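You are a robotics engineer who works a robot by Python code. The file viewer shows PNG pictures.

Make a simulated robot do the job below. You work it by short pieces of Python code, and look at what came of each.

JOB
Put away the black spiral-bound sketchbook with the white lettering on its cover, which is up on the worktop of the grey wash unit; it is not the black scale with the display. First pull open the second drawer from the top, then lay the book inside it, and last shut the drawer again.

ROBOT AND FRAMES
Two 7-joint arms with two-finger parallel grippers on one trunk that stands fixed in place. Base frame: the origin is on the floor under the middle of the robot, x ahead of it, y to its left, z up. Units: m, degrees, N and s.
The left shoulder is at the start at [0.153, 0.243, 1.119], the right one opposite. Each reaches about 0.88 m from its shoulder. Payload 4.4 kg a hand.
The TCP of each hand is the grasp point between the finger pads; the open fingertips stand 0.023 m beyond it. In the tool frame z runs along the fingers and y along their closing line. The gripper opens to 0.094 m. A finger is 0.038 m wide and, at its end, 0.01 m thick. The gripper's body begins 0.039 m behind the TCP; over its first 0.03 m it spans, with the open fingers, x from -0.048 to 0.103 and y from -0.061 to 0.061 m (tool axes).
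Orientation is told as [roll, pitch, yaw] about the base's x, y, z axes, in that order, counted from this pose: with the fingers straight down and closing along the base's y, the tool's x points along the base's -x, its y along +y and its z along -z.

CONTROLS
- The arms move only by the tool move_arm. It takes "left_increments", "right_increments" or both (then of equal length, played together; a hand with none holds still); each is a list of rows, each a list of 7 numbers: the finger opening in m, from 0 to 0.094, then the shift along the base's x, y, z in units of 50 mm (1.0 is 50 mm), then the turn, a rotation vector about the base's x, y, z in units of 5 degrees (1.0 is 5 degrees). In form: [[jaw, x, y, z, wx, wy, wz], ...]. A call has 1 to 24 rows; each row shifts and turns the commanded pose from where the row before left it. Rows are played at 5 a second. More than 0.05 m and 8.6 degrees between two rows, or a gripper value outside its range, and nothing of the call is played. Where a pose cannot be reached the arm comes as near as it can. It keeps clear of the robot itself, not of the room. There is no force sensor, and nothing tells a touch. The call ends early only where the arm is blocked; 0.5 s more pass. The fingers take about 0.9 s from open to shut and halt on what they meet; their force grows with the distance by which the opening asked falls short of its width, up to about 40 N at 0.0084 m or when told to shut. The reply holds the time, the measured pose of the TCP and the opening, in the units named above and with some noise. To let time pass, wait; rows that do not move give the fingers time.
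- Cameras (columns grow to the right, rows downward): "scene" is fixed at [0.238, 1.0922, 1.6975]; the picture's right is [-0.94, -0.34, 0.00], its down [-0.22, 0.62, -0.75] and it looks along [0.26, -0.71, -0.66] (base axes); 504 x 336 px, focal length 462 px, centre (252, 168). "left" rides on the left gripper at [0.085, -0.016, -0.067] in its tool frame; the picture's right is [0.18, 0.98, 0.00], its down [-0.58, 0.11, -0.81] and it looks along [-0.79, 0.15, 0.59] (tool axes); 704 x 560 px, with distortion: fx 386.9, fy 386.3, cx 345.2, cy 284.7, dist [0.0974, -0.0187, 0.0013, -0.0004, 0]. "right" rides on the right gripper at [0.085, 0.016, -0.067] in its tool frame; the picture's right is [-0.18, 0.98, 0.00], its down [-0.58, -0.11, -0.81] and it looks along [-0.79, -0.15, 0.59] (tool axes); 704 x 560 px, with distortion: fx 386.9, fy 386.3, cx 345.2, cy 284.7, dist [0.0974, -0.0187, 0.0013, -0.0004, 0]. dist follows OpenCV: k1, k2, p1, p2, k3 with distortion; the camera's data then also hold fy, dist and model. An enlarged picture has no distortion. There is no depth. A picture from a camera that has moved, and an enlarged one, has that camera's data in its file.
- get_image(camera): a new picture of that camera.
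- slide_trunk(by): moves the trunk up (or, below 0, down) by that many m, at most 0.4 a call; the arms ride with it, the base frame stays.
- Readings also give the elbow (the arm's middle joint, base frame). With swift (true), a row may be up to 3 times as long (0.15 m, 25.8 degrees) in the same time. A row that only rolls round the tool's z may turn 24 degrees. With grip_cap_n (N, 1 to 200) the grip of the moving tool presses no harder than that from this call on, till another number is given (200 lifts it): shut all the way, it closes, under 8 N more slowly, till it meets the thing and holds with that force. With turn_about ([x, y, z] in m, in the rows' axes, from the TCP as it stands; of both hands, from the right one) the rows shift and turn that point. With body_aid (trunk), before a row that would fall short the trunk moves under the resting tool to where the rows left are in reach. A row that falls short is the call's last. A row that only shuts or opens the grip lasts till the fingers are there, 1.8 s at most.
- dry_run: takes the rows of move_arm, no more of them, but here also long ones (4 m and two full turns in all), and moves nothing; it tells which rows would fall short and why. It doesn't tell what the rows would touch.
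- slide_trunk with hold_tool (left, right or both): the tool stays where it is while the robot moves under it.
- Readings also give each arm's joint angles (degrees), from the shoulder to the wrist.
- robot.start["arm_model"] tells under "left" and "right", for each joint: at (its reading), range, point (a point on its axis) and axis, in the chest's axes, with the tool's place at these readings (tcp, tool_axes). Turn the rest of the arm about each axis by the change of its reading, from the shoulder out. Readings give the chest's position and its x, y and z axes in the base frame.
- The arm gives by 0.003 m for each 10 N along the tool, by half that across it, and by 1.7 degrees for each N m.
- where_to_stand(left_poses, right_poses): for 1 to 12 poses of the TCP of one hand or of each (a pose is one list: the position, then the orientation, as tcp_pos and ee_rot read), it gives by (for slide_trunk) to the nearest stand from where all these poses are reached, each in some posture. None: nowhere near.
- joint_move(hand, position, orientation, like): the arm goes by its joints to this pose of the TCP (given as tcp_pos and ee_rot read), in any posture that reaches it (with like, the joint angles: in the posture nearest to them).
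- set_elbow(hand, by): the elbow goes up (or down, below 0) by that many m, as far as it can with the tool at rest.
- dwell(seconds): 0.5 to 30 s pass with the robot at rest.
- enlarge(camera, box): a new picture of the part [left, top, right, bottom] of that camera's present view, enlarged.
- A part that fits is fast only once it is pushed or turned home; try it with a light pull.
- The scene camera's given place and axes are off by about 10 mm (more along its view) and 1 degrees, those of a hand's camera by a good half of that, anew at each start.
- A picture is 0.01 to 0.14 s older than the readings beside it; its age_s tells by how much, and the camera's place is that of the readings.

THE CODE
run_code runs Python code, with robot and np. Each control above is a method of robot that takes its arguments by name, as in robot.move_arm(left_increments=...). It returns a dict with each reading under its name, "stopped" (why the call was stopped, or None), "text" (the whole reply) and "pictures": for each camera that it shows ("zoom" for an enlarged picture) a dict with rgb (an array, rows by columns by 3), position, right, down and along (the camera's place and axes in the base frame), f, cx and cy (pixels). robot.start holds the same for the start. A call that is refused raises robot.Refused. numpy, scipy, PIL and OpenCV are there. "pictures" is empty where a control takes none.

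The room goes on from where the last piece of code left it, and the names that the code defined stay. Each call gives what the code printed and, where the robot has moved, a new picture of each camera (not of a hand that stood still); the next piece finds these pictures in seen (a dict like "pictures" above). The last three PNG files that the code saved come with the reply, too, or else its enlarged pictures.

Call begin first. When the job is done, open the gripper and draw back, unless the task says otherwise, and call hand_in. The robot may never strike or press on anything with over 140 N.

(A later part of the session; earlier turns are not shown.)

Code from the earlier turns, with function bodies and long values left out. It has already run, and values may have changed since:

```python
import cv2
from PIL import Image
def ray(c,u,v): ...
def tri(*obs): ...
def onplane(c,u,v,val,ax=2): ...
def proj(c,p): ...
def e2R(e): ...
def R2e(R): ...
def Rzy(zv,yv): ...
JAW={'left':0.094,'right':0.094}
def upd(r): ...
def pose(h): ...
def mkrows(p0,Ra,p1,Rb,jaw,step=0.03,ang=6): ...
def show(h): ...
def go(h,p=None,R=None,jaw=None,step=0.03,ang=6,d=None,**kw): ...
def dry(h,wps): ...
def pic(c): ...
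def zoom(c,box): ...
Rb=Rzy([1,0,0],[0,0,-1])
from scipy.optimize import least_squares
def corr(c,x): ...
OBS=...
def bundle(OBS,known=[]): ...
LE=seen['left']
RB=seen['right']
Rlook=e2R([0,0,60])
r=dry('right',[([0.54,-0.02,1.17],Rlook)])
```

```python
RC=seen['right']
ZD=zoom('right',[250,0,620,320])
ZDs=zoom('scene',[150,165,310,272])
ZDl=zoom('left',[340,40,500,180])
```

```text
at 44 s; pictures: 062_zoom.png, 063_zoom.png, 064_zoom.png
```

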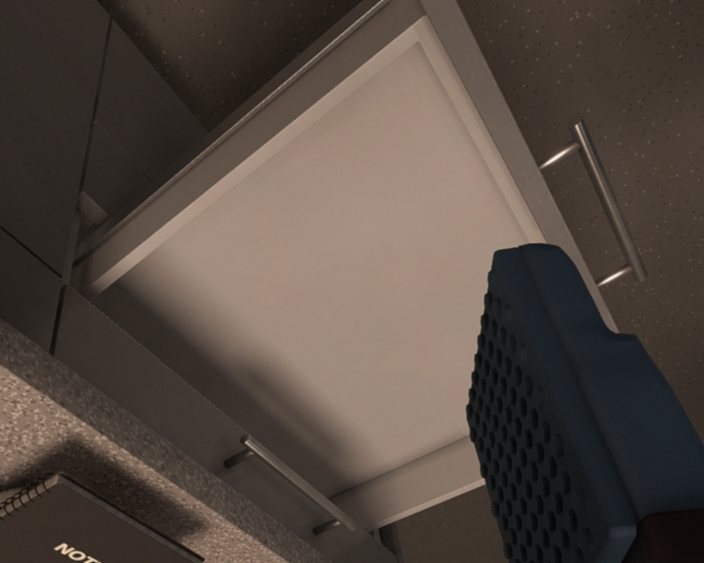

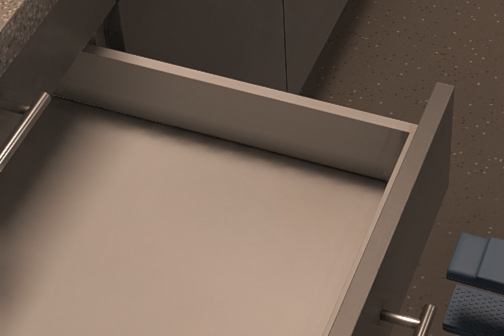

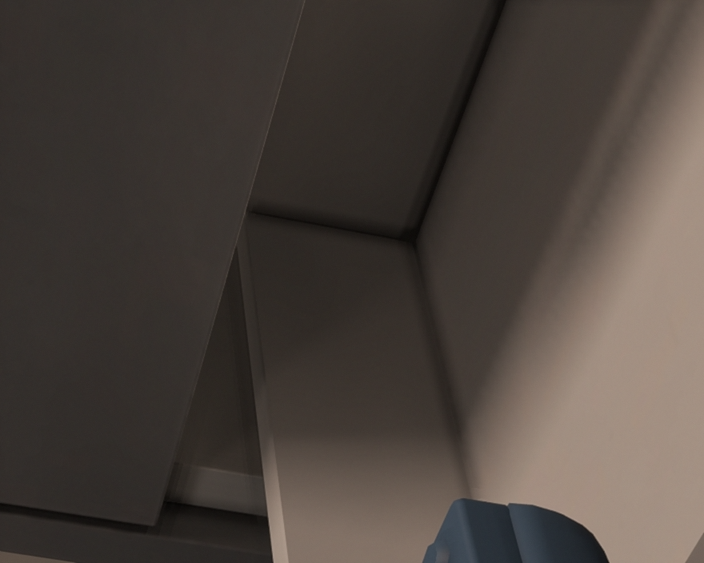

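```python
OBS['dIn']=[('r',ZD,419,41),('s',ZDs,411,134)]
OBS['dOut']=[('r',ZD,427,15),('s',ZDs,417,126)]
OBS['h1R']+=[('r',ZD,245,438),('s',ZDs,47,94)]
OBS['h2Ro']=[('r',ZD,578,123),('s',ZDs,431,306)]
OBS['b1']+=[('r',ZD,59,476),('r',RB,577,121)]
OBS['b2']+=[('r',RC,349,322)]
OBS['b3']+=[]
OBS['h1L']+=[('r',ZD,353,528),('l',LE,351,31)]
OBS['ct']+=[('l',LE,248,183)]
OBS['cb']+=[('l',LE,275,186)]
X,P=bundle(OBS)
cs=lambda c:corr(c,X[0]);cl=lambda c:corr(c,X[1]);cr=lambda c:corr(c,X[2])
print('floor corner',onplane(cs(ZDs),386,182,P['dIn'][1],1),onplane(cs(ZDs),386,182,P['dIn'][0],0))
yl=2*0.4235-P['dIn'][1];print(yl)
print('left wall floor',onplane(cr(ZD),330,497,yl,1),onplane(cr(ZD),467,436,yl,1),'top',onplane(cr(ZD),484,480,yl,1))
print('back',onplane(cl(ZDl),415,241,yl,1),onplane(cl(ZDl),248,211,yl,1))
```

```text
[[-0.0009  0.0026  0.0347 -0.4879 -0.4258  0.5988]
 [-0.0013 -0.0005  0.0069 -0.1393 -0.2076  0.0541]
 [-0.003   0.0003 -0.0043 -0.0028 -0.4496  0.    ]] cost 12.149259019302033
h2L [0.7771 0.5254 0.6575] [[0.2, -1.1], [0.1, -0.6], [-0.4, 0.4], [-1.1, 0.4], [0.1, 1.6], [-0.3, 1.1], [-0.8, -0.8]]
h2R [0.7782 0.3268 0.6567] [[-0.1, 0.1], [0.2, 0.4]]
h1L [0.7796 0.5257 0.8   ] [[-0.6, 0.6], [-0.1, -0.6], [-2.6, -0.1], [1.5, -1.3], [0.2, 0.8]]
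h1R [0.7793 0.3256 0.8003] [[0.3, -0.7], [0.2, -1.1], [-0.0, 0.2], [-0.9, -0.4]]
h3L [0.7733 0.5262 0.5199] [[-0.1, 0.1], [0.1, 0.2]]
h3R [0.7757 0.3298 0.5219] [[0.3, -0.4], [-0.5, -0.8]]
h4L [0.7807 0.5278 0.3866] [[0.2, -0.4], [-0.0, -0.1]]
g12 [0.8163 0.7244 0.7274] [[0.1, -0.2], [0.1, 0.2], [-0.5, -0.1], [-0.3, -0.8]]
g23 [0.8165 0.7258 0.5836] [[-0.0, -0.1], [-0.1, -0.1], [0.3, -0.6]]
ct [0.7756 0.7477 0.9121] [[-0.4, -0.8], [1.6, 0.9], [1.4, -1.3], [1.9, 0.6]]
cb [0.7766 0.7473 0.8743] [[-0.8, -0.5], [-1.3, 0.5], [0.6, 1.7], [0.6, 0.8]]
b1 [0.7857 0.1264 0.9619] [[1.1, -3.7], [2.5, 4.8], [-0.8, 2.9], [-1.7, 1.0]]
b2 [0.7881 0.2737 0.9622] [[-0.4, -0.8], [-3.5, 0.2], [-0.2, 0.5]]
b3 [0.9937 0.1263 0.9656] [[2.8, -1.2], [1.1, -1.2], [-1.4, 0.7]]
b2low [0.7883 0.2732 0.9532] [[0.1, 0.3], [2.1, 1.0]]
N [0.8399 0.1742 0.9641] [[0.1, 0.3], [1.6, 1.0]]
dIn [0.501  0.1723 0.6954] [[0.4, -0.4], [-3.6, -0.6]]
dOut [0.4902 0.1607 0.6967] [[-0.5, 0.4], [5.3, 0.7]]
h2Ro [0.4329 0.3281 0.6606] [[0.5, -0.4], [-3.1, -0.4]]
floor corner [0.5205 0.1723 0.6209] [0.501  0.2365 0.6962]
0.6747429134679812
left wall floor [0.8832 0.6747 0.6261] [0.6729 0.6747 0.6286] top [0.6686 0.6747 0.7038]
back [0.9658 0.6747 0.6242] [0.9649 0.6747 0.6972]
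at 44 s; pictures: none, as the robot has not moved
```

```python
go('left',[0.48,0.42,0.93],Rb)
go('left',[0.66,0.16,0.99],Rb)
LF=pic('left');Image.fromarray(LF['rgb']).save('lf.png')
go('left',[0.735,0.17,0.955],Rb,step=0.015)
```

```text
left pos [0.4807, 0.4206, 0.9323] rot [-89.9, 0.0, 90.0] w 0.0497 q [-10.8, 16.7, 18.9, 125.9, 47.9, -19.5, 67.4] elb [-0.0126, 0.3606, 0.854] t 45.4 stop None
left pos [0.6607, 0.1578, 0.988] rot [-89.9, 0.0, 90.1] w 0.0497 q [21.2, -9.9, 0.4, 113.5, -14.2, -31.8, 92.0] elb [0.19, 0.1702, 0.835] t 48.6 stop None
left pos [0.7356, 0.1708, 0.9547] rot [-89.9, 0.0, 90.1] w 0.0497 q [29.9, -7.1, 6.3, 97.3, -12.2, -23.4, 93.0] elb [0.2417, 0.1848, 0.8494] t 50.4 stop None
at 50 s; pictures: scene, left, lf.png
```

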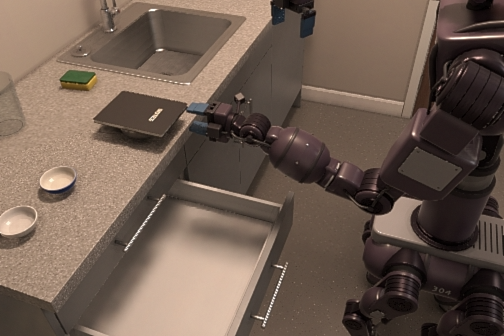

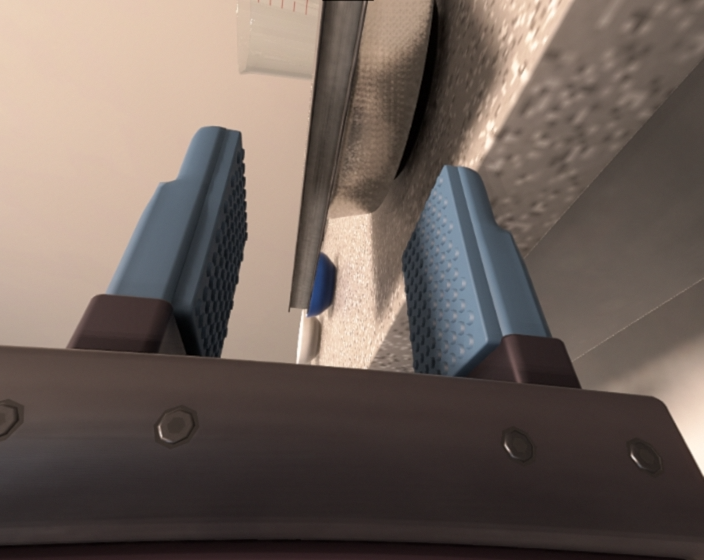

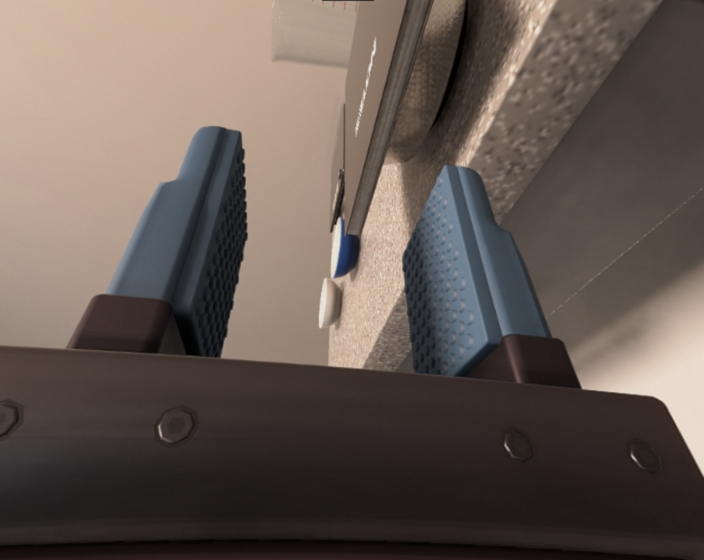

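```python
LG=seen['left']
ZG=zoom('left',[250,0,490,330])
for c in (lambda c:c,cl):
    print('top',tri((c(LG),289,311),(c(LF),347,234)),'bot',tri((c(LG),308,309),(c(LF),361,236)))
    for uv in [(289,311),(308,309),(322,2),(364,2)]: print(onplane(c(LG),*uv,0.79,0))
    print('counter edge',[onplane(c(LG),*uv,0.777,0) for uv in [(575,2),(480,166),(372,366)]])
    print('support left tangent',ray(c(LG),350,216),ray(c(LF),395,160))
    print(tri((c(LG),372,211),(c(LF),408,159)))
```

```text
top (array([0.779 , 0.2617, 0.9675]), [0.0002, 0.0002]) bot (array([0.7847, 0.2674, 0.9567]), [0.0003, 0.0003])
[0.79   0.2795 0.967 ]
[0.79   0.2754 0.9564]
[0.79   0.1268 0.9685]
[0.79   0.1247 0.9578]
counter edge [array([0.777 , 0.1127, 0.9114]), array([0.777 , 0.1573, 0.9115]), array([0.777 , 0.3166, 0.9088])]
support left tangent (array([0.6689, 0.0854, 0.9702]), array([ 0.7225,  0.6771, -0.1398])) (array([0.5951, 0.0721, 1.0042]), array([ 0.8019,  0.5532, -0.2255]))
(array([0.8389, 0.2381, 0.9259]), [0.0006, 0.0006])
top (array([0.7835, 0.2684, 0.9684]), [0.0002, 0.0002]) bot (array([0.7894, 0.2743, 0.9577]), [0.0003, 0.0003])
[0.79   0.279  0.9682]
[0.79   0.275  0.9579]
[0.79   0.131  0.9691]
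[0.79   0.1291 0.9587]
counter edge [array([0.777 , 0.1175, 0.9143]), array([0.777 , 0.1603, 0.9145]), array([0.777 , 0.3142, 0.9122])]
support left tangent (array([0.6733, 0.0909, 0.9705]), array([ 0.7208,  0.6795, -0.1367])) (array([0.5995, 0.0776, 1.0045]), array([ 0.8007,  0.5561, -0.2229]))
(array([0.8445, 0.2455, 0.9265]), [0.0006, 0.0006])
at 50 s; pictures: 070_zoom.png
```

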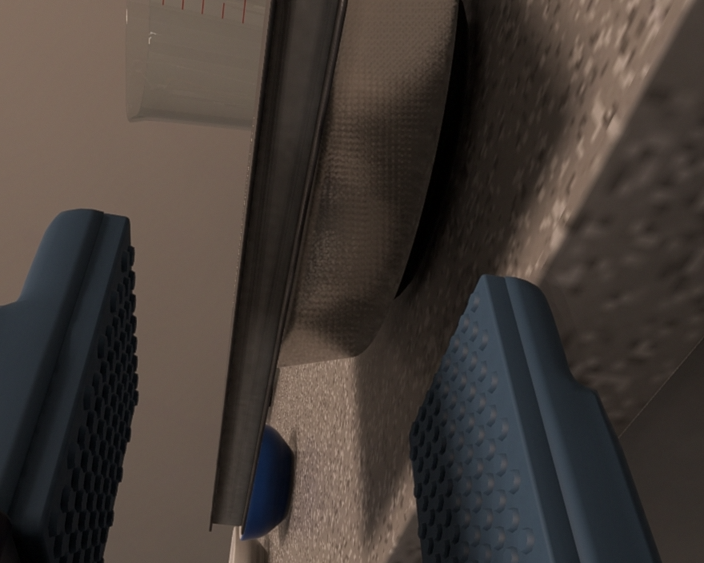

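```python
go('left',[0.70,0.12,0.925],Rb,step=0.015)
LH=pic('left');Image.fromarray(LH['rgb']).save('lh.png')
go('left',[0.735,0.20,0.925],Rb,step=0.015)
```

```text
left pos [0.6992, 0.1191, 0.9263] rot [-89.9, 0.1, 89.6] w 0.0497 q [24.1, -8.5, -2.9, 98.7, -31.1, -21.9, 111.4] elb [0.2085, 0.1755, 0.8362] t 52.3 stop None
left pos [0.7338, 0.2033, 0.9262] rot [-90.5, -0.1, 90.2] w 0.0497 q [27.5, 3.9, -0.5, 94.7, -22.0, -20.8, 114.7] elb [0.2382, 0.2516, 0.84] t 53.9 stop None
at 54 s; pictures: scene, left, lh.png
```

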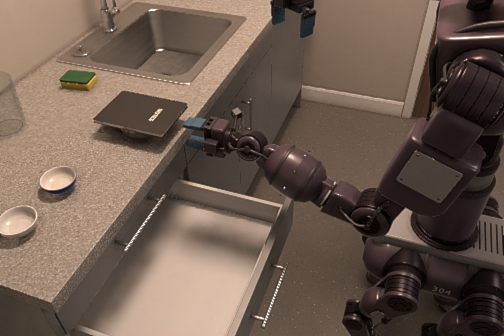

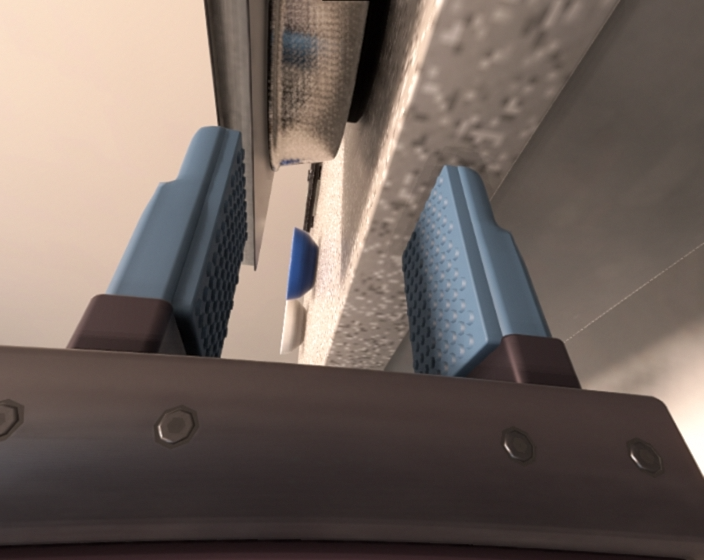

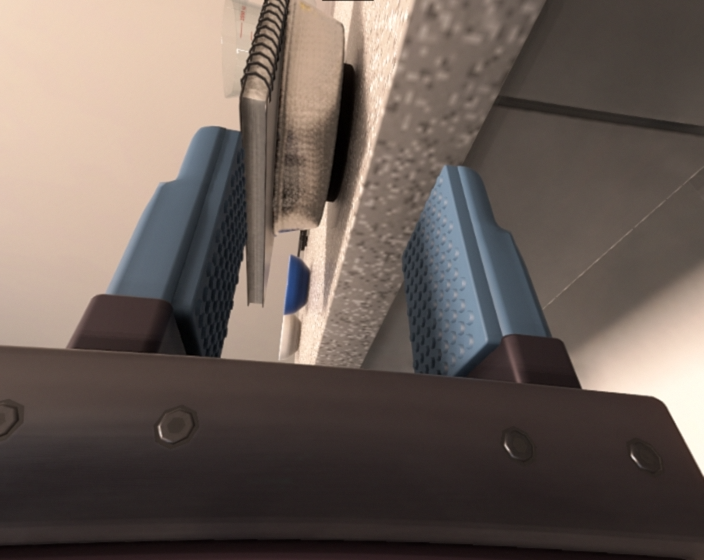

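```python
LI=seen['left']
OBS['b2']+=[('l',LG,289,311),('l',LF,347,234),('l',LH,247,304)]
OBS['b2low']+=[('l',LG,308,309),('l',LF,361,236),('l',LH,263,305),('l',LI,256,269)]
OBS['b1']+=[('l',LH,242,97)]
X,P=bundle(OBS)
def circ(ts,x0):
    def res(x):
        out=[]
        for c,u,v,s in ts:
            o,d=ray(c,u,v);d=d[:2]/np.linalg.norm(d[:2]);q=x[:2]-o[:2]
            out.append(s*(q[0]*d[1]-q[1]*d[0])-x[2])
        return out
    s=least_squares(res,x0);return s.x,s.fun
for c in (lambda c:c,cl):
    print('base',circ([(c(LH),349,64,-1),(c(LH),332,202,1),(c(LI),354,122,1)],[.89,.2,.04]))
    print('rim',circ([(c(LH),302,1,-1),(c(LH),275,233,1),(c(LI),273,168,1),(c(LG),329,218,1)],[.89,.2,.06]))
    print(tri((c(LG),308,309),(c(LF),361,236),(c(LH),263,305),(c(LI),256,269)))
```

```text
[[ 0.0004  0.0032  0.0227 -0.4875 -0.4483  0.7162]
 [-0.      0.0002  0.012  -0.0673 -0.0816  0.0054]
 [-0.0023  0.0025 -0.0062 -0.0116 -0.4427  0.0112]] cost 15.714789278412315
h2L [0.7793 0.5287 0.6551] [[0.2, -1.3], [0.0, -0.9], [-0.3, 0.8], [-1.2, 0.0], [0.1, 1.7], [-0.7, 1.4], [-1.0, -0.7]]
h2R [0.7772 0.3316 0.659 ] [[-0.2, 0.2], [0.3, 0.8]]
h1L [0.7813 0.5289 0.798 ] [[-0.6, 0.3], [-0.3, -0.6], [-2.3, 1.2], [0.4, -3.2], [-0.3, 0.8]]
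h1R [0.7803 0.3291 0.8001] [[-0.8, -0.3], [-0.4, -0.2], [0.5, 0.1], [-1.9, 1.1]]
h3L [0.7754 0.5297 0.5177] [[0.1, -0.1], [-0.1, -0.2]]
h3R [0.7754 0.3345 0.524 ] [[0.3, -0.5], [-0.6, -1.0]]
h4L [0.7837 0.5313 0.3836] [[0.2, -0.3], [-0.0, -0.1]]
g12 [0.8191 0.7278 0.7244] [[0.0, -0.2], [0.1, 0.1], [-0.5, 0.1], [-0.3, -0.9]]
g23 [0.8193 0.7292 0.5807] [[0.0, -0.1], [-0.2, -0.1], [0.3, -0.5]]
ct [0.779  0.7515 0.9091] [[-0.3, -1.0], [2.1, 1.2], [2.0, -1.0], [1.8, 0.5]]
cb [0.78   0.7511 0.8712] [[-0.6, -0.6], [-0.8, 0.7], [1.0, 1.8], [0.6, 0.7]]
b1 [0.7852 0.1271 0.9658] [[0.7, -3.6], [3.2, 2.2], [-0.7, 4.4], [-1.4, 1.0], [0.1, 0.1]]
b2 [0.7874 0.2739 0.966 ] [[-0.7, -1.3], [-0.9, -3.9], [-0.2, 1.1], [-0.5, -0.6], [-0.5, 0.6], [2.0, 0.1]]
b3 [0.9945 0.1272 0.9679] [[3.1, -0.8], [2.0, -0.6], [-1.5, 0.6]]
b2low [0.7888 0.2744 0.9555] [[0.7, 0.8], [2.3, -0.3], [0.2, 1.6], [0.2, -0.5], [1.9, -0.7], [-1.1, -0.2]]
N [0.8405 0.1751 0.9661] [[0.1, 0.3], [1.8, 1.1]]
dIn [0.5003 0.1742 0.695 ] [[0.5, -0.4], [-4.8, -0.7]]
dOut [0.4895 0.1626 0.6963] [[-0.4, 0.4], [4.0, 0.6]]
h2Ro [0.4318 0.3312 0.6597] [[0.6, -0.5], [-4.2, -0.4]]
base (array([0.8778, 0.1901, 0.0437]), array([-0., -0., -0.]))
rim (array([0.8849, 0.1954, 0.0716]), array([-0.    ,  0.0009,  0.0004, -0.0014]))
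(array([0.7825, 0.2652, 0.9572]), [0.0008, 0.0003, 0.0012, 0.0007])
base (array([0.8845, 0.2   , 0.0437]), array([0., 0., 0.]))
rim (array([0.8914, 0.2052, 0.0715]), array([-0.    ,  0.0009,  0.0004, -0.0013]))
(array([0.7893, 0.2752, 0.9558]), [0.0008, 0.0003, 0.0012, 0.0007])
at 54 s; pictures: none, as the robot has not moved
```

```python
def toolpose(c):
    # tool pose from nominal left camera
    Mt=np.column_stack([[0.1848,0.9828,0],[-0.5817,0.1094,-0.806],[-0.7921,0.149,0.5919]])
    M=np.column_stack([c['right'],c['down'],c['along']]);R=M@Mt.T
    return np.array(c['position'])-R@np.array([0.085,-0.016,-0.067]),R
known=[]
p,R=pose('left')
for w,uvs in [(0.0497,[(239,132),(246,236),(446,167),(404,257)]),(0.094,[(138,113),(171,228),(527,178),(465,266)])]:
    for (sx,sy),uv in zip([(1,-1),(-1,-1),(1,1),(-1,1)],uvs):
        known.append(('l',LI,uv[0],uv[1],p+R@np.array([sx*0.019,sy*w/2,0.023]),5))
X,P=bundle(OBS,known)
for k in known: print(proj(cl(k[1]),k[4])-k[2:4])
c=cl
print('rim',circ([(c(LH),302,1,-1),(c(LH),275,233,1),(c(LI),273,168,1),(c(LG),329,218,1)],[.89,.2,.06]))
ZF=zoom('left',[170,100,520,380])
```

```text
[[-0.0002  0.0029  0.0231 -0.5731 -0.4077  0.7064]
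 [ 0.0019  0.0029  0.0125  0.2078 -0.2096  0.0707]
 [-0.0009  0.0012 -0.0065 -0.0126 -0.4715 -0.0535]] cost 19.18125867948997
h2L [0.7783 0.5294 0.6535] [[0.2, -1.6], [0.0, -0.7], [-0.3, 0.8], [-0.8, -0.7], [-0.1, 1.2], [-0.1, 1.7], [-0.7, -0.5]]
h2R [0.7772 0.3315 0.6569] [[-0.1, 0.1], [0.2, 0.3]]
h1L [0.7809 0.5292 0.7966] [[-0.7, -0.6], [-0.6, -0.9], [-2.1, 1.1], [-0.3, -2.9], [-0.2, 1.5]]
h1R [0.7797 0.3295 0.799 ] [[-0.6, -1.0], [-0.3, -0.5], [0.2, 0.6], [-1.7, 0.7]]
h3L [0.7753 0.53   0.5151] [[0.1, -0.1], [-0.1, -0.2]]
h3R [0.7757 0.3339 0.5204] [[0.3, -0.5], [-0.6, -1.1]]
h4L [0.781  0.531  0.3844] [[0.1, -0.1], [-0.0, -0.0]]
g12 [0.8189 0.7281 0.7234] [[-0.0, -0.4], [0.1, 0.1], [-0.5, 0.2], [-0.2, -0.9]]
g23 [0.8187 0.7293 0.5798] [[0.1, -0.1], [-0.1, -0.0], [0.2, -0.3]]
ct [0.7793 0.7518 0.9083] [[-0.4, -1.2], [1.9, 0.8], [1.6, -1.4], [2.0, 0.9]]
cb [0.7802 0.7514 0.8704] [[-0.8, -0.8], [-1.0, 0.5], [0.7, 1.4], [0.7, 1.2]]
b1 [0.7846 0.1283 0.9641] [[1.1, -4.0], [2.7, 3.1], [0.1, 4.8], [-1.5, 1.0], [0.1, -0.2]]
b2 [0.7867 0.2752 0.9644] [[-0.9, -1.5], [-1.2, -2.7], [-0.1, 1.2], [-0.6, -1.0], [-0.5, 0.8], [2.2, 0.3]]
b3 [0.9936 0.1285 0.967 ] [[3.1, -1.0], [1.6, -1.0], [-1.6, 0.7]]
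b2low [0.788  0.2757 0.9539] [[0.7, 0.4], [2.0, 1.0], [0.1, 1.4], [0.2, -0.2], [2.1, -0.4], [-1.2, -0.7]]
N [0.8396 0.1762 0.9651] [[0.1, 0.3], [1.6, 0.9]]
dIn [0.4991 0.1744 0.693 ] [[0.5, -0.4], [-4.1, -0.6]]
dOut [0.4883 0.1627 0.6943] [[-0.5, 0.4], [4.7, 0.6]]
h2Ro [0.4305 0.3313 0.6579] [[0.5, -0.4], [-3.4, -0.4]]
[ 3.9801 -0.2168]
[1.2691 6.4712]
[-0.133  -2.2178]
[-3.1958  3.9582]
[-0.4284 -0.5375]
[-0.5559  4.9668]
[ 1.8135 -1.4796]
[-0.6193  2.3962]
rim (array([0.8921, 0.2068, 0.0721]), array([-0.    ,  0.0008,  0.0004, -0.0012]))
at 54 s; pictures: 075_zoom.png
```

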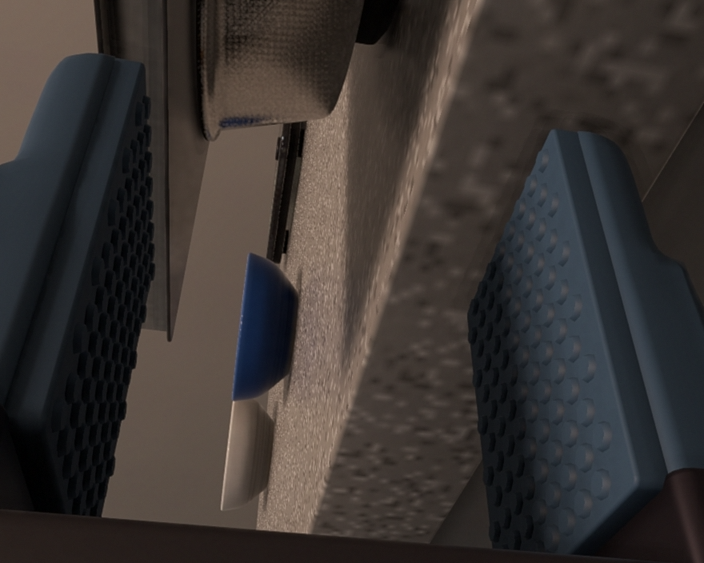

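```python
go('left',[0.74,0.203,0.9585],Rb,jaw=0.04,step=0.012)
go('left',[0.775,0.203,0.9585],Rb,step=0.01)
def avgpose(h,n=3):
    ps=[]
    for i in range(n):
        upd(robot.dwell(seconds=0.5));ps.append(pose(h)[0])
    return np.mean(ps,0)
pa=avgpose('left');print(pa)
go('left',d=np.array([0.7915,0.203,0.9585])-pa,step=0.005)
print(avgpose('left'))
ZS4=zoom('scene',[130,85,235,155])
```

```text
left pos [0.7411, 0.2016, 0.9566] rot [-89.9, -0.1, 90.1] w 0.0396 q [29.9, 5.5, -1.2, 97.0, -19.1, -26.1, 113.4] elb [0.2581, 0.2621, 0.8478] t 54.9 stop None
left pos [0.7743, 0.2007, 0.9599] rot [-90.0, -0.1, 90.1] w 0.0396 q [34.6, 5.5, 0.5, 90.5, -19.0, -24.0, 113.3] elb [0.2878, 0.2525, 0.8573] t 56.0 stop None
[0.774  0.2009 0.96  ]
left pos [0.7916, 0.2049, 0.9579] rot [-90.0, 0.0, 90.1] w 0.0396 q [36.9, 5.7, 1.5, 86.7, -18.8, -22.3, 113.3] elb [0.2999, 0.255, 0.8657] t 58.8 stop None
[0.7918 0.2049 0.9578]
at 60 s; pictures: scene, left, 085_zoom.png
```

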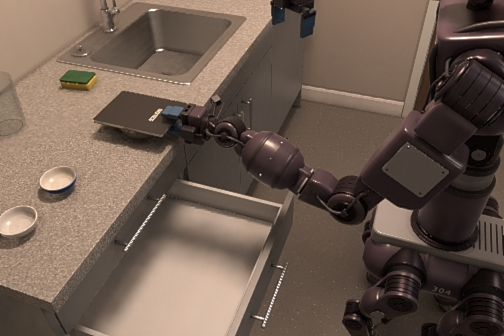

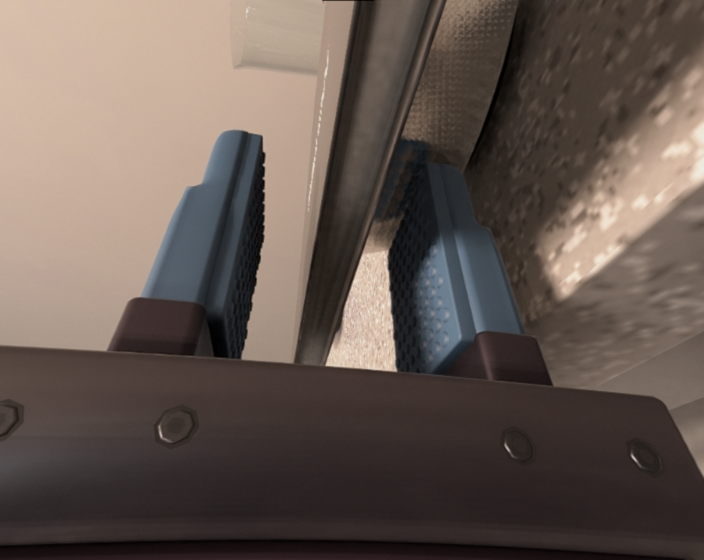

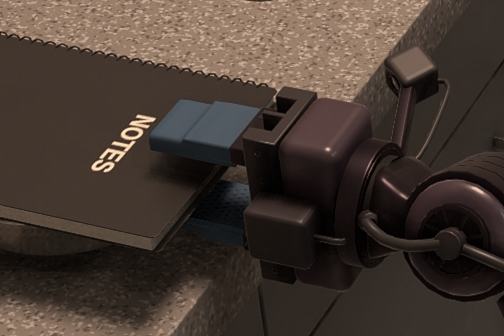

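```python
LJ=seen['left']
print([onplane(cl(LJ),*uv,0.786,0) for uv in [(316,250),(361,250),(357,3),(445,3)]])
go('left',jaw=0.02)
go('left',jaw=0.0)
r=upd(robot.dwell(seconds=0.5));show('left')
```

```text
[array([0.786 , 0.1933, 0.9644]), array([0.786 , 0.1916, 0.9548]), array([0.786 , 0.1482, 0.9649]), array([0.786 , 0.1464, 0.9545])]
left pos [0.7913, 0.205, 0.9575] rot [-89.9, 0.0, 89.7] w 0.0196 q [36.8, 6.4, 1.0, 86.8, -17.8, -22.4, 113.3] elb [0.2998, 0.2569, 0.868] t 61.0 stop None
left pos [0.7912, 0.2061, 0.9577] rot [-89.9, 0.0, 89.6] w 0.0129 q [36.8, 6.5, 0.9, 86.9, -17.7, -22.6, 113.2] elb [0.2998, 0.2569, 0.868] t 61.9 stop None
left pos [0.7912, 0.2061, 0.9577] rot [-89.9, 0.0, 89.6] w 0.0129 q [36.8, 6.5, 0.9, 86.9, -17.7, -22.6, 113.2] elb [0.2998, 0.2569, 0.868] t 62.4 stop None
at 62 s; pictures: scene, left
```

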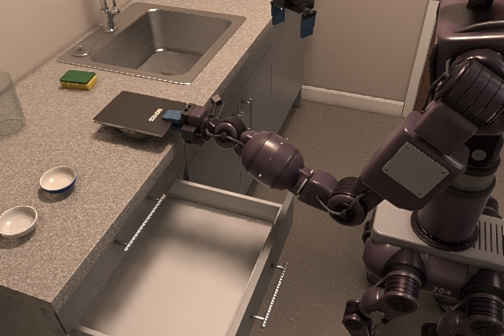

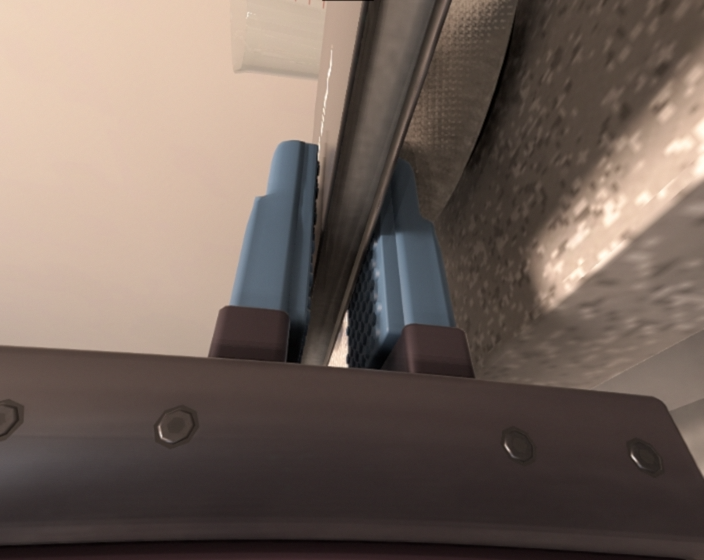

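```python
go('left',d=[0,0,0.04],step=0.005)
ZS5=zoom('scene',[80,60,230,160])
ZR5=zoom('right',[190,230,420,380])
```

```text
left pos [0.7936, 0.2059, 0.9954] rot [-89.9, 0.1, 89.7] w 0.0128 q [38.7, 8.5, -0.1, 90.5, -15.1, -28.1, 112.7] elb [0.3121, 0.2687, 0.8745] t 64.6 stop None
at 65 s; pictures: scene, left, 092_zoom.png, 093_zoom.png
```

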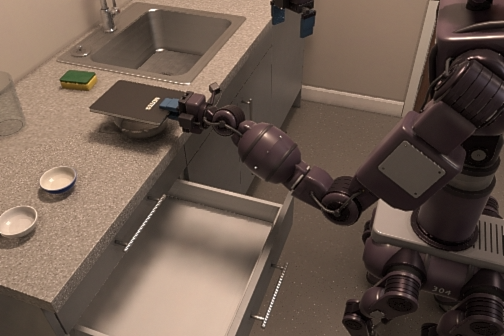

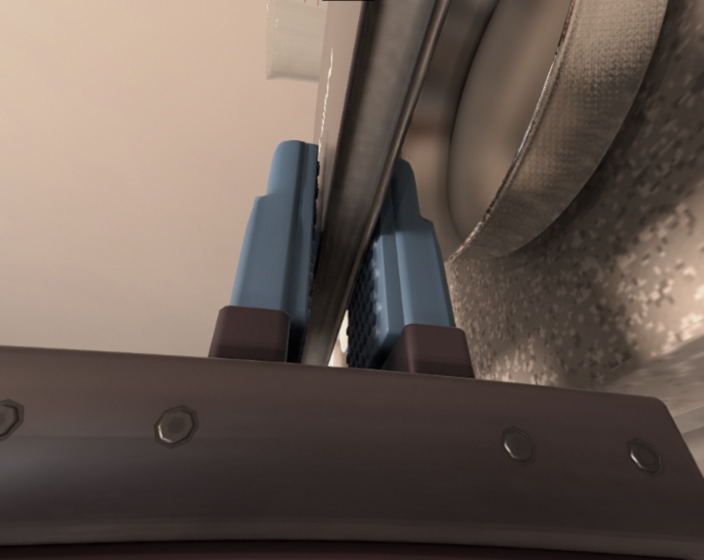

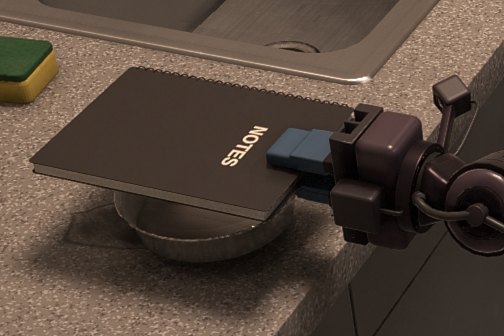

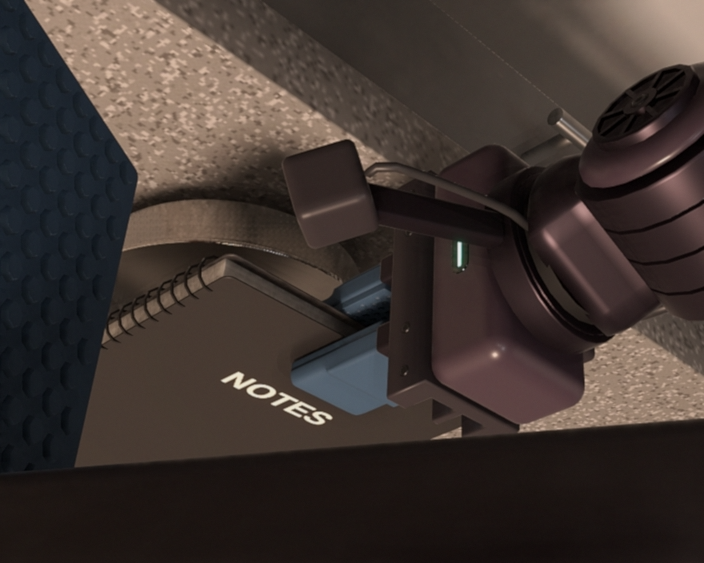

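```python
def Rpl(yaw,th):
    y=np.radians(yaw);t=np.radians(th)
    zv=[np.cos(y)*np.cos(t),np.sin(y)*np.cos(t),-np.sin(t)]
    return Rzy(zv,[0,0,-1])
wps=[([0.60,0.28,1.01],Rb),([0.62,0.38,1.01],Rpl(-45,0)),([0.655,0.42,0.99],Rpl(-90,10)),([0.655,0.42,0.9],Rpl(-90,30)),([0.655,0.42,0.73],Rpl(-90,30)),([0.655,0.42,0.685],Rpl(-90,30)),([0.655,0.47,0.69],Rpl(-90,30))]
dry('left',wps)
print(robot.where_to_stand(left_poses=[list(p)+list(R2e(R)) for p,R in wps])['text'])
```

```text
left hand would fall short: row 5, 6, 7 (row 5: the arm is stretched; short by 0.009 m and 0.0 degrees; the last pose is in reach with the trunk moved by -0.1 m; with body_aid the robot looks for a place from which the rows are in reach)
by: None
at 65 s; pictures: scene
```

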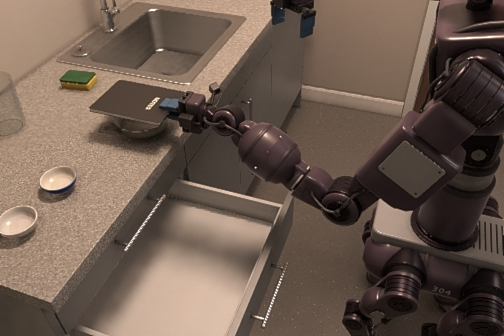

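```python
go('left',[0.79,0.205,1.015],Rb,step=0.01)
go('left',[0.60,0.28,1.015],Rb,step=0.015)
go('left',[0.62,0.38,1.015],Rpl(-45,0),step=0.015,ang=4)
go('left',[0.655,0.43,1.015],Rpl(-90,10),step=0.015,ang=4)
```

```text
left pos [0.7907, 0.2038, 1.0158] rot [-89.8, 0.0, 90.0] w 0.0128 q [39.5, 9.6, -1.1, 93.0, -15.3, -31.8, 113.7] elb [0.3162, 0.2758, 0.8776] t 65.3 stop None
left pos [0.5974, 0.2795, 1.0161] rot [-89.8, 0.0, 90.1] w 0.0128 q [12.7, 18.3, -0.1, 128.0, -5.4, -39.9, 112.1] elb [0.1492, 0.3568, 0.8372] t 68.6 stop None
left pos [0.6222, 0.3796, 1.014] rot [-90.2, -0.3, 45.1] w 0.0127 q [26.6, 83.0, -36.0, 102.6, 32.5, 27.7, 132.0] elb [0.2043, 0.6065, 1.1386] t 71.5 stop None
left pos [0.6538, 0.4306, 1.0134] rot [-79.9, 0.1, -0.1] w 0.0127 q [60.1, 73.3, -62.0, 60.3, -7.8, 88.0, 162.7] elb [0.3247, 0.5544, 1.1465] t 74.5 stop None
at 74 s; pictures: scene, left
```

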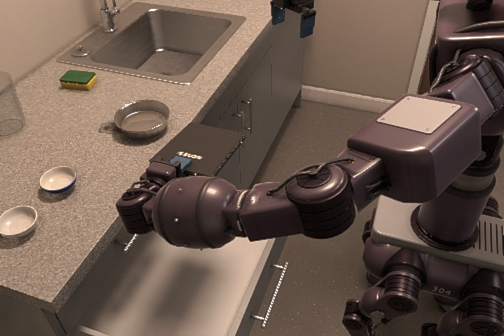

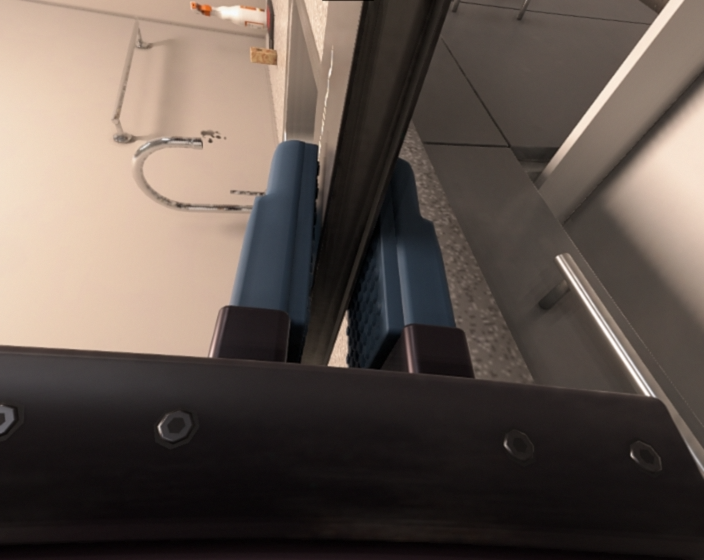

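```python
Rp=Rpl(-90,30)
r=dry('left',[([0.652,0.42,1.0],Rp)])
if 'every row' in r['text']:
    go('left',[0.652,0.42,1.0],Rp,ang=4)
    r=upd(robot.slide_trunk(by=-0.12));print(r['text'])
    dry('left',[([0.652,0.42,0.73],Rp),([0.652,0.42,0.685],Rp),([0.652,0.47,0.69],Rp)])
```

```text
every row is in reach
left pos [0.653, 0.4205, 1.0005] rot [-60.5, 0.2, 0.1] w 0.0127 q [65.4, 77.7, -67.5, 68.9, -22.6, 77.4, 167.6] elb [0.3201, 0.5604, 1.179] t 75.9 stop None
time_s: 77.9
left_tcp_pos: [0.6509, 0.4203, 0.8852]
left_ee_rot: [-60.0, 0.2, 0.2]
left_width: 0.0127
left_joint angles: [62.8, 99.1, -49.3, 91.2, -17.7, 68.8, 165.3]
left_elbow: [0.3334, 0.5962, 1.0965]
right_tcp_pos: [0.5357, -0.0185, 1.056]
right_ee_rot: [-0.3, -0.4, 59.7]
right_width: 0.0942
right_joint angles: [114.2, 43.8, -45.6, 122.6, -78.6, 114.2, -134.2]
right_elbow: [0.5916, -0.3268, 1.0687]
trunk travel left (down, up): [-0.085, 0.303]
chest position: [0.176, -0.0008, 1.0768]
chest axes: [[0.8248, 0.0001, -0.5654], [0.0, 1.0, 0.0001], [0.5654, -0.0001, 0.8248]]
every row is in reach
at 78 s; pictures: scene, right, left
```

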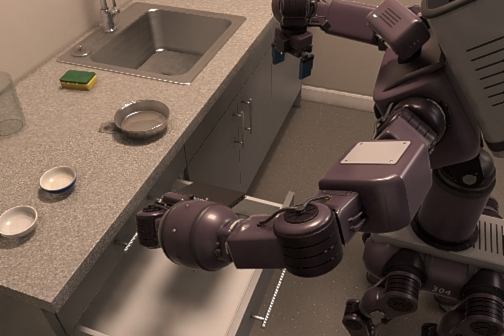

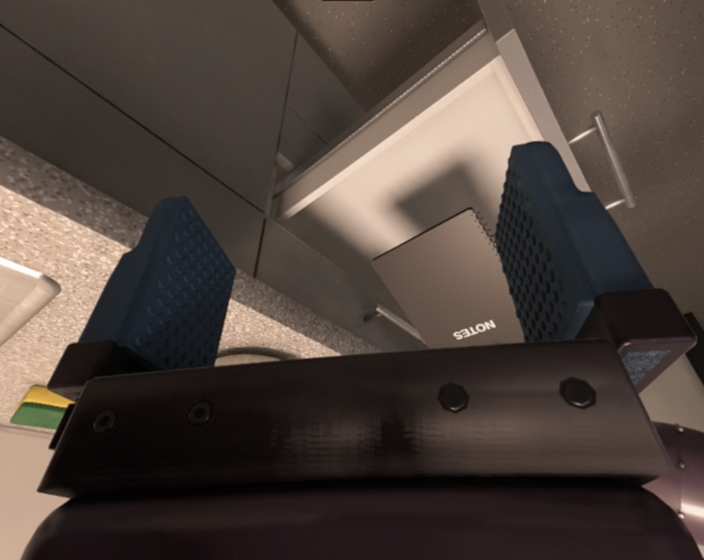

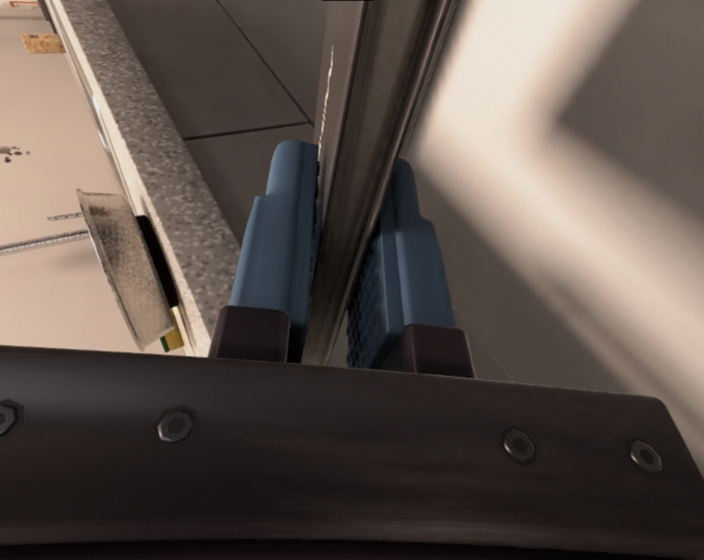

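```python
RD=seen['right']
yl=2*0.429-P['dIn'][1];print(yl)
print('floor corner',onplane(cs(ZDs),386,182,P['dIn'][1],1))
print('left wall floor',onplane(cr(ZD),330,497,yl,1),onplane(cr(ZD),467,436,yl,1),'top',onplane(cr(ZD),484,480,yl,1))
print('back',onplane(cl(ZDl),415,241,yl,1),onplane(cl(ZDl),248,211,yl,1))
p,R=pose('left')
for t in [(0.074,-0.006,0.205),(-0.07,-0.006,0.205)]: print(p+R@np.array(t),proj(cr(RD),p+R@np.array(t)))
go('left',[0.652,0.42,0.76],Rp,step=0.012)
ZR6=zoom('right',[300,60,560,350])
```

```text
0.6836340425558848
floor corner [0.5184 0.1744 0.6179]
left wall floor [0.8858 0.6836 0.621 ] [0.673  0.6836 0.6233] top [0.6686 0.6836 0.6993]
back [0.9828 0.6836 0.6159] [0.9819 0.6836 0.6906]
[0.5772 0.2395 0.7882] [469.7351 206.6527]
[0.7212 0.24   0.7877] [371.2943 258.9322]
left pos [0.6543, 0.4201, 0.7546] rot [-60.1, 0.1, -0.3] w 0.0127 q [59.3, 86.3, -53.1, 81.3, -22.9, 66.8, 156.8] elb [0.3597, 0.5862, 1.0129] t 80.6 stop None
at 81 s; pictures: scene, left, 109_zoom.png
```

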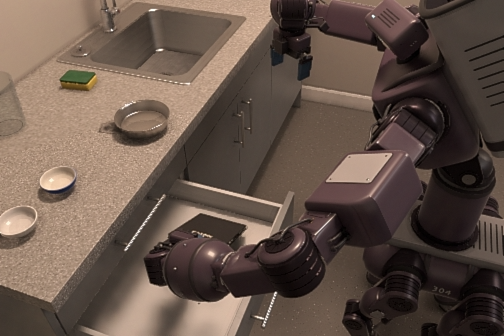

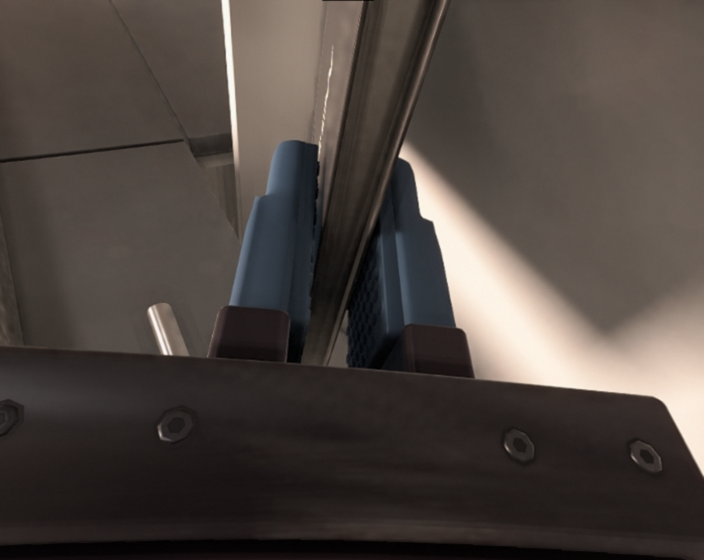

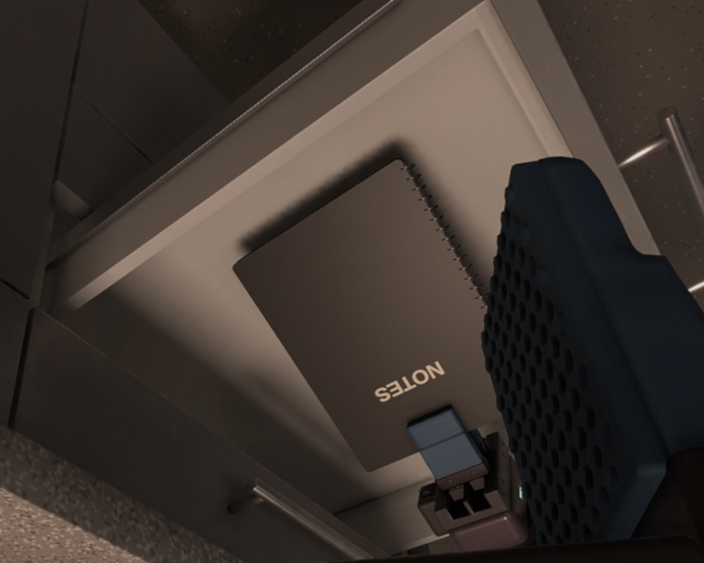

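```python
def booksig(c):
    g=cv2.cvtColor(c['rgb'],cv2.COLOR_RGB2GRAY).astype(float)
    # position of bright lettering line rows 55..140
    out=[]
    for v in (60,80,110,135):
        seg=g[v-4:v+5,305:350].mean(0);i=seg.argmax();w=np.clip(seg-seg.max()*0.8,0,None);out.append(round(305+(w*np.arange(len(w))).sum()/w.sum(),1))
    return out
print(booksig(seen['left']))
ims=[]
for dz in (-0.018,-0.004,-0.004,-0.003):
    go('left',d=[0,0,dz],step=0.004)
    c=pic('left');print(booksig(c));ims.append(c['rgb'][0:380,280:480])
Image.fromarray(np.hstack(ims)).save('seq.png')
ZR7=zoom('right',[350,100,500,250]);Image.fromarray(ZR7['rgb']).save('zr7.png')
```

```text
[np.float64(331.3), np.float64(328.2), np.float64(324.4), np.float64(320.7)]
left pos [0.653, 0.4201, 0.7372] rot [-60.2, 0.1, -0.4] w 0.0127 q [58.9, 84.5, -53.5, 79.4, -23.4, 66.9, 155.5] elb [0.3597, 0.5846, 1.0024] t 81.9 stop None
[np.float64(318.3), np.float64(315.8), np.float64(313.1), np.float64(310.8)]
left pos [0.6534, 0.4207, 0.7323] rot [-60.2, 0.1, -0.4] w 0.0127 q [58.8, 84.0, -53.7, 78.8, -23.6, 67.0, 155.1] elb [0.3602, 0.5827, 0.9972] t 82.5 stop None
[np.float64(316.1), np.float64(313.7), np.float64(310.8), np.float64(309.3)]
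left pos [0.654, 0.4217, 0.7287] rot [-60.2, 0.0, -0.4] w 0.0127 q [58.8, 83.6, -53.8, 78.3, -23.7, 67.1, 154.9] elb [0.361, 0.5816, 0.9959] t 83.2 stop None
[np.float64(313.7), np.float64(312.1), np.float64(310.1), np.float64(308.9)]
left pos [0.6529, 0.4213, 0.7276] rot [-60.2, 0.0, -0.4] w 0.0127 q [58.7, 83.3, -53.8, 78.0, -23.8, 67.1, 154.8] elb [0.3606, 0.5792, 0.9938] t 83.7 stop None
[np.float64(313.1), np.float64(311.7), np.float64(310.0), np.float64(308.9)]
at 84 s; pictures: scene, left, seq.png, zr7.png
```

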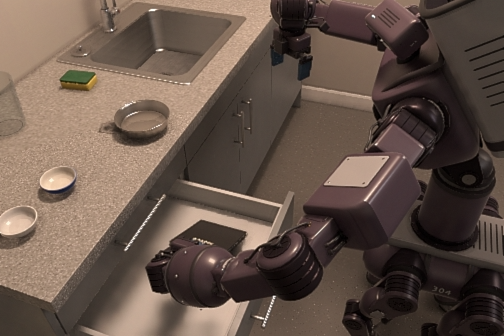

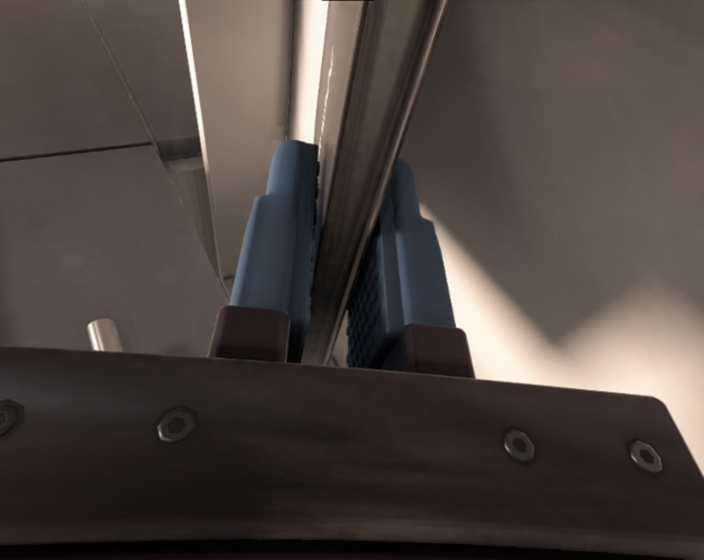

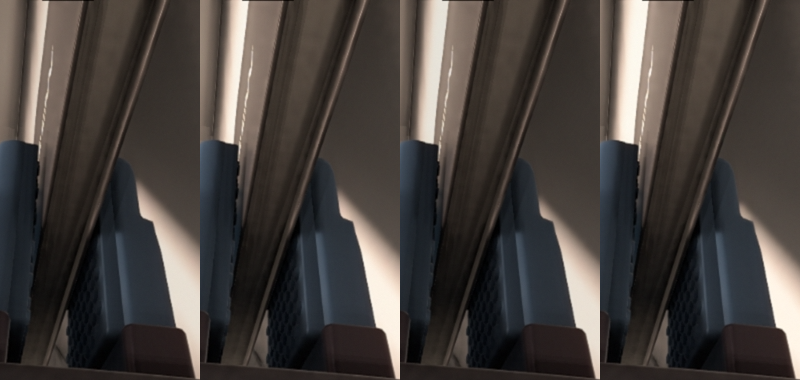

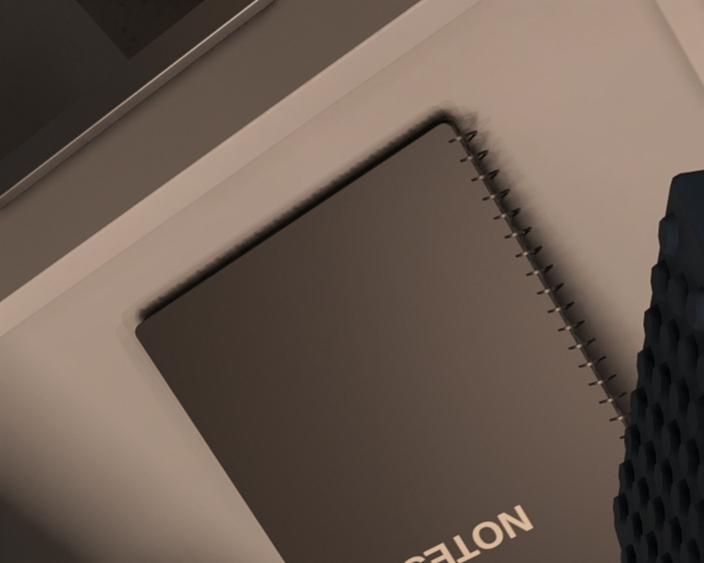

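```python
def letsig(rgb):
    g=cv2.cvtColor(rgb,cv2.COLOR_RGB2GRAY).astype(float);out=[]
    for v,u in ((55,331),(70,330),(85,328)):
        seg=g[v-5:v+6,u-5:u+6].mean(0);w=np.clip(seg-np.median(seg),0,None);out.append(round(float(u-5+(w*np.arange(len(w))).sum()/w.sum()),2))
    return out
for im in ims:
    f=np.zeros((380,704,3),np.uint8);f[:,280:480]=im;print(letsig(f))
base=np.mean(letsig(seen['left']['rgb']))
for i in range(3):
    go('left',d=[0,0,-0.002])
    c=pic('left');s=letsig(c['rgb']);print(s)
    if base-np.mean(s)>0.7:break
ZR8=zoom('right',[350,100,500,250])
```

```text
[331.55, 329.81, 327.75]
[331.48, 329.79, 327.71]
[331.54, 329.8, 327.73]
[331.5, 329.8, 327.74]
left pos [0.6532, 0.4201, 0.7253] rot [-60.2, 0.0, -0.4] w 0.0127 q [58.6, 83.2, -53.9, 78.0, -23.8, 67.0, 154.6] elb [0.3612, 0.5833, 0.9929] t 84.2 stop None
[331.45, 329.8, 327.75]
left pos [0.6521, 0.421, 0.7251] rot [-60.3, 0.1, -0.4] w 0.0127 q [58.6, 82.9, -53.9, 77.7, -23.8, 67.2, 154.5] elb [0.3627, 0.5796, 0.9933] t 84.7 stop None
[331.08, 329.78, 327.74]
left pos [0.6519, 0.4201, 0.7217] rot [-60.7, 0.2, -0.4] w 0.0127 q [58.4, 82.7, -53.9, 77.5, -23.5, 67.4, 154.2] elb [0.3614, 0.5827, 0.9876] t 85.2 stop None
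[331.28, 329.73, 327.65]
at 85 s; pictures: scene, left, 127_zoom.png
```

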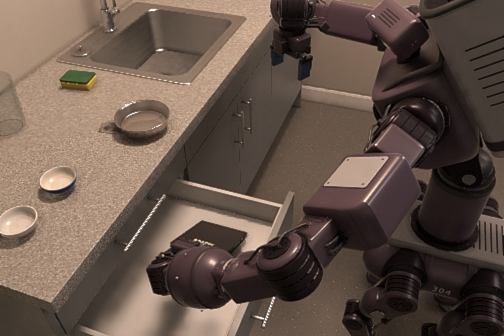

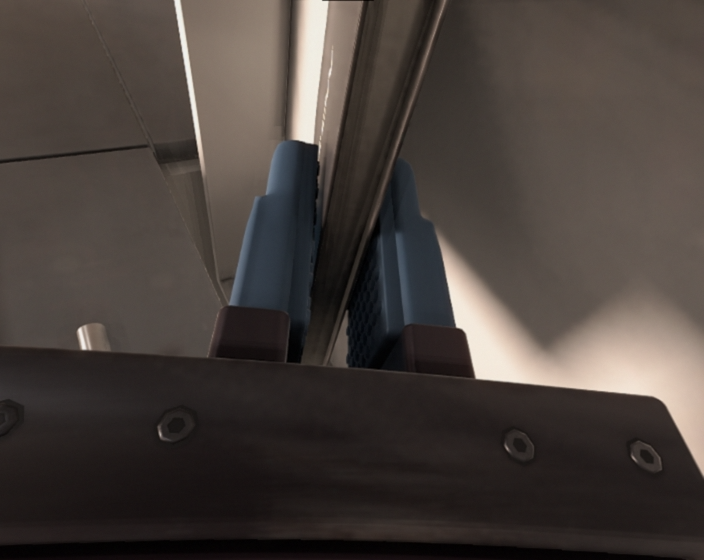

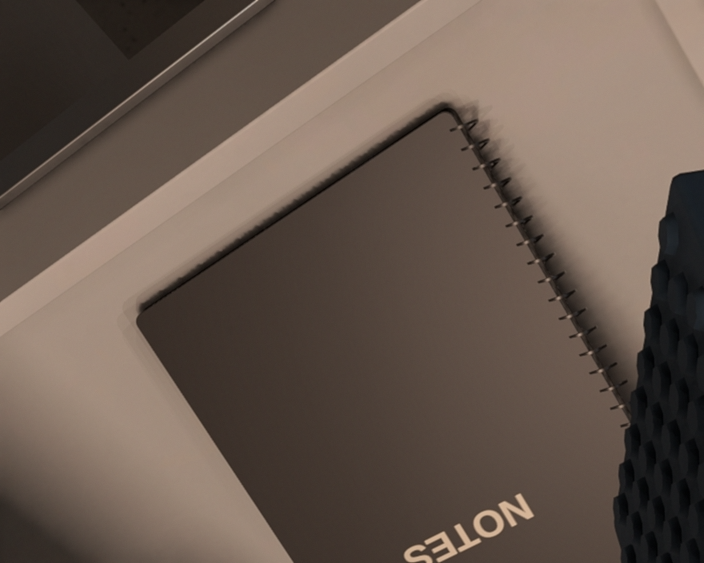

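```python
zt=np.array([0,-0.866,-0.5]);yt=np.array([0,0.5,-0.866])
pc=np.array([0.6525,0.4205,0.7215])
A=np.array([0.6525,0.2463,0.6155])
def tcp_for(phi,w,s=-0.005):
    B=A+0.21*np.array([0,np.cos(np.radians(phi)),np.sin(np.radians(phi))])
    return B-s*zt-w/2*yt
upd(robot.move_arm(left_increments=[[w,0,0,0,0,0,0] for w in (0.013,0.017,0.021,0.025)]));JAW['left']=0.025
show('left')
rows=[];cur=pc.copy()
for phi,w in zip(np.linspace(27,16,8),np.linspace(0.03,0.065,8)):
    t=tcp_for(phi,w);rows.append([float(w)]+list(map(float,(t-cur)/0.05))+[0,0,0]);cur=t
print(np.array(rows)[:,1:4]*0.05,cur)
upd(robot.move_arm(left_increments=rows));JAW['left']=0.065
show('left')
ZR9=zoom('right',[330,90,560,350])
```

```text
left pos [0.6522, 0.4199, 0.7214] rot [-60.1, 0.1, -0.2] w 0.0256 q [58.5, 82.9, -54.0, 77.8, -23.9, 66.8, 154.5] elb [0.3623, 0.5805, 0.9893] t 86.8 stop None
[[ 0.      0.0011 -0.0002]
 [ 0.      0.0013 -0.003 ]
 [ 0.      0.0012 -0.0031]
 [ 0.      0.001  -0.0031]
 [ 0.      0.0009 -0.0032]
 [ 0.      0.0007 -0.0032]
 [ 0.      0.0006 -0.0033]
 [ 0.      0.0004 -0.0033]] [0.6525 0.4276 0.699 ]
left pos [0.6531, 0.4281, 0.6987] rot [-60.5, 0.0, -0.3] w 0.0652 q [58.3, 80.0, -54.5, 73.2, -24.4, 68.7, 152.1] elb [0.3631, 0.5703, 0.9746] t 88.7 stop None
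at 89 s; pictures: scene, left, 131_zoom.png
```

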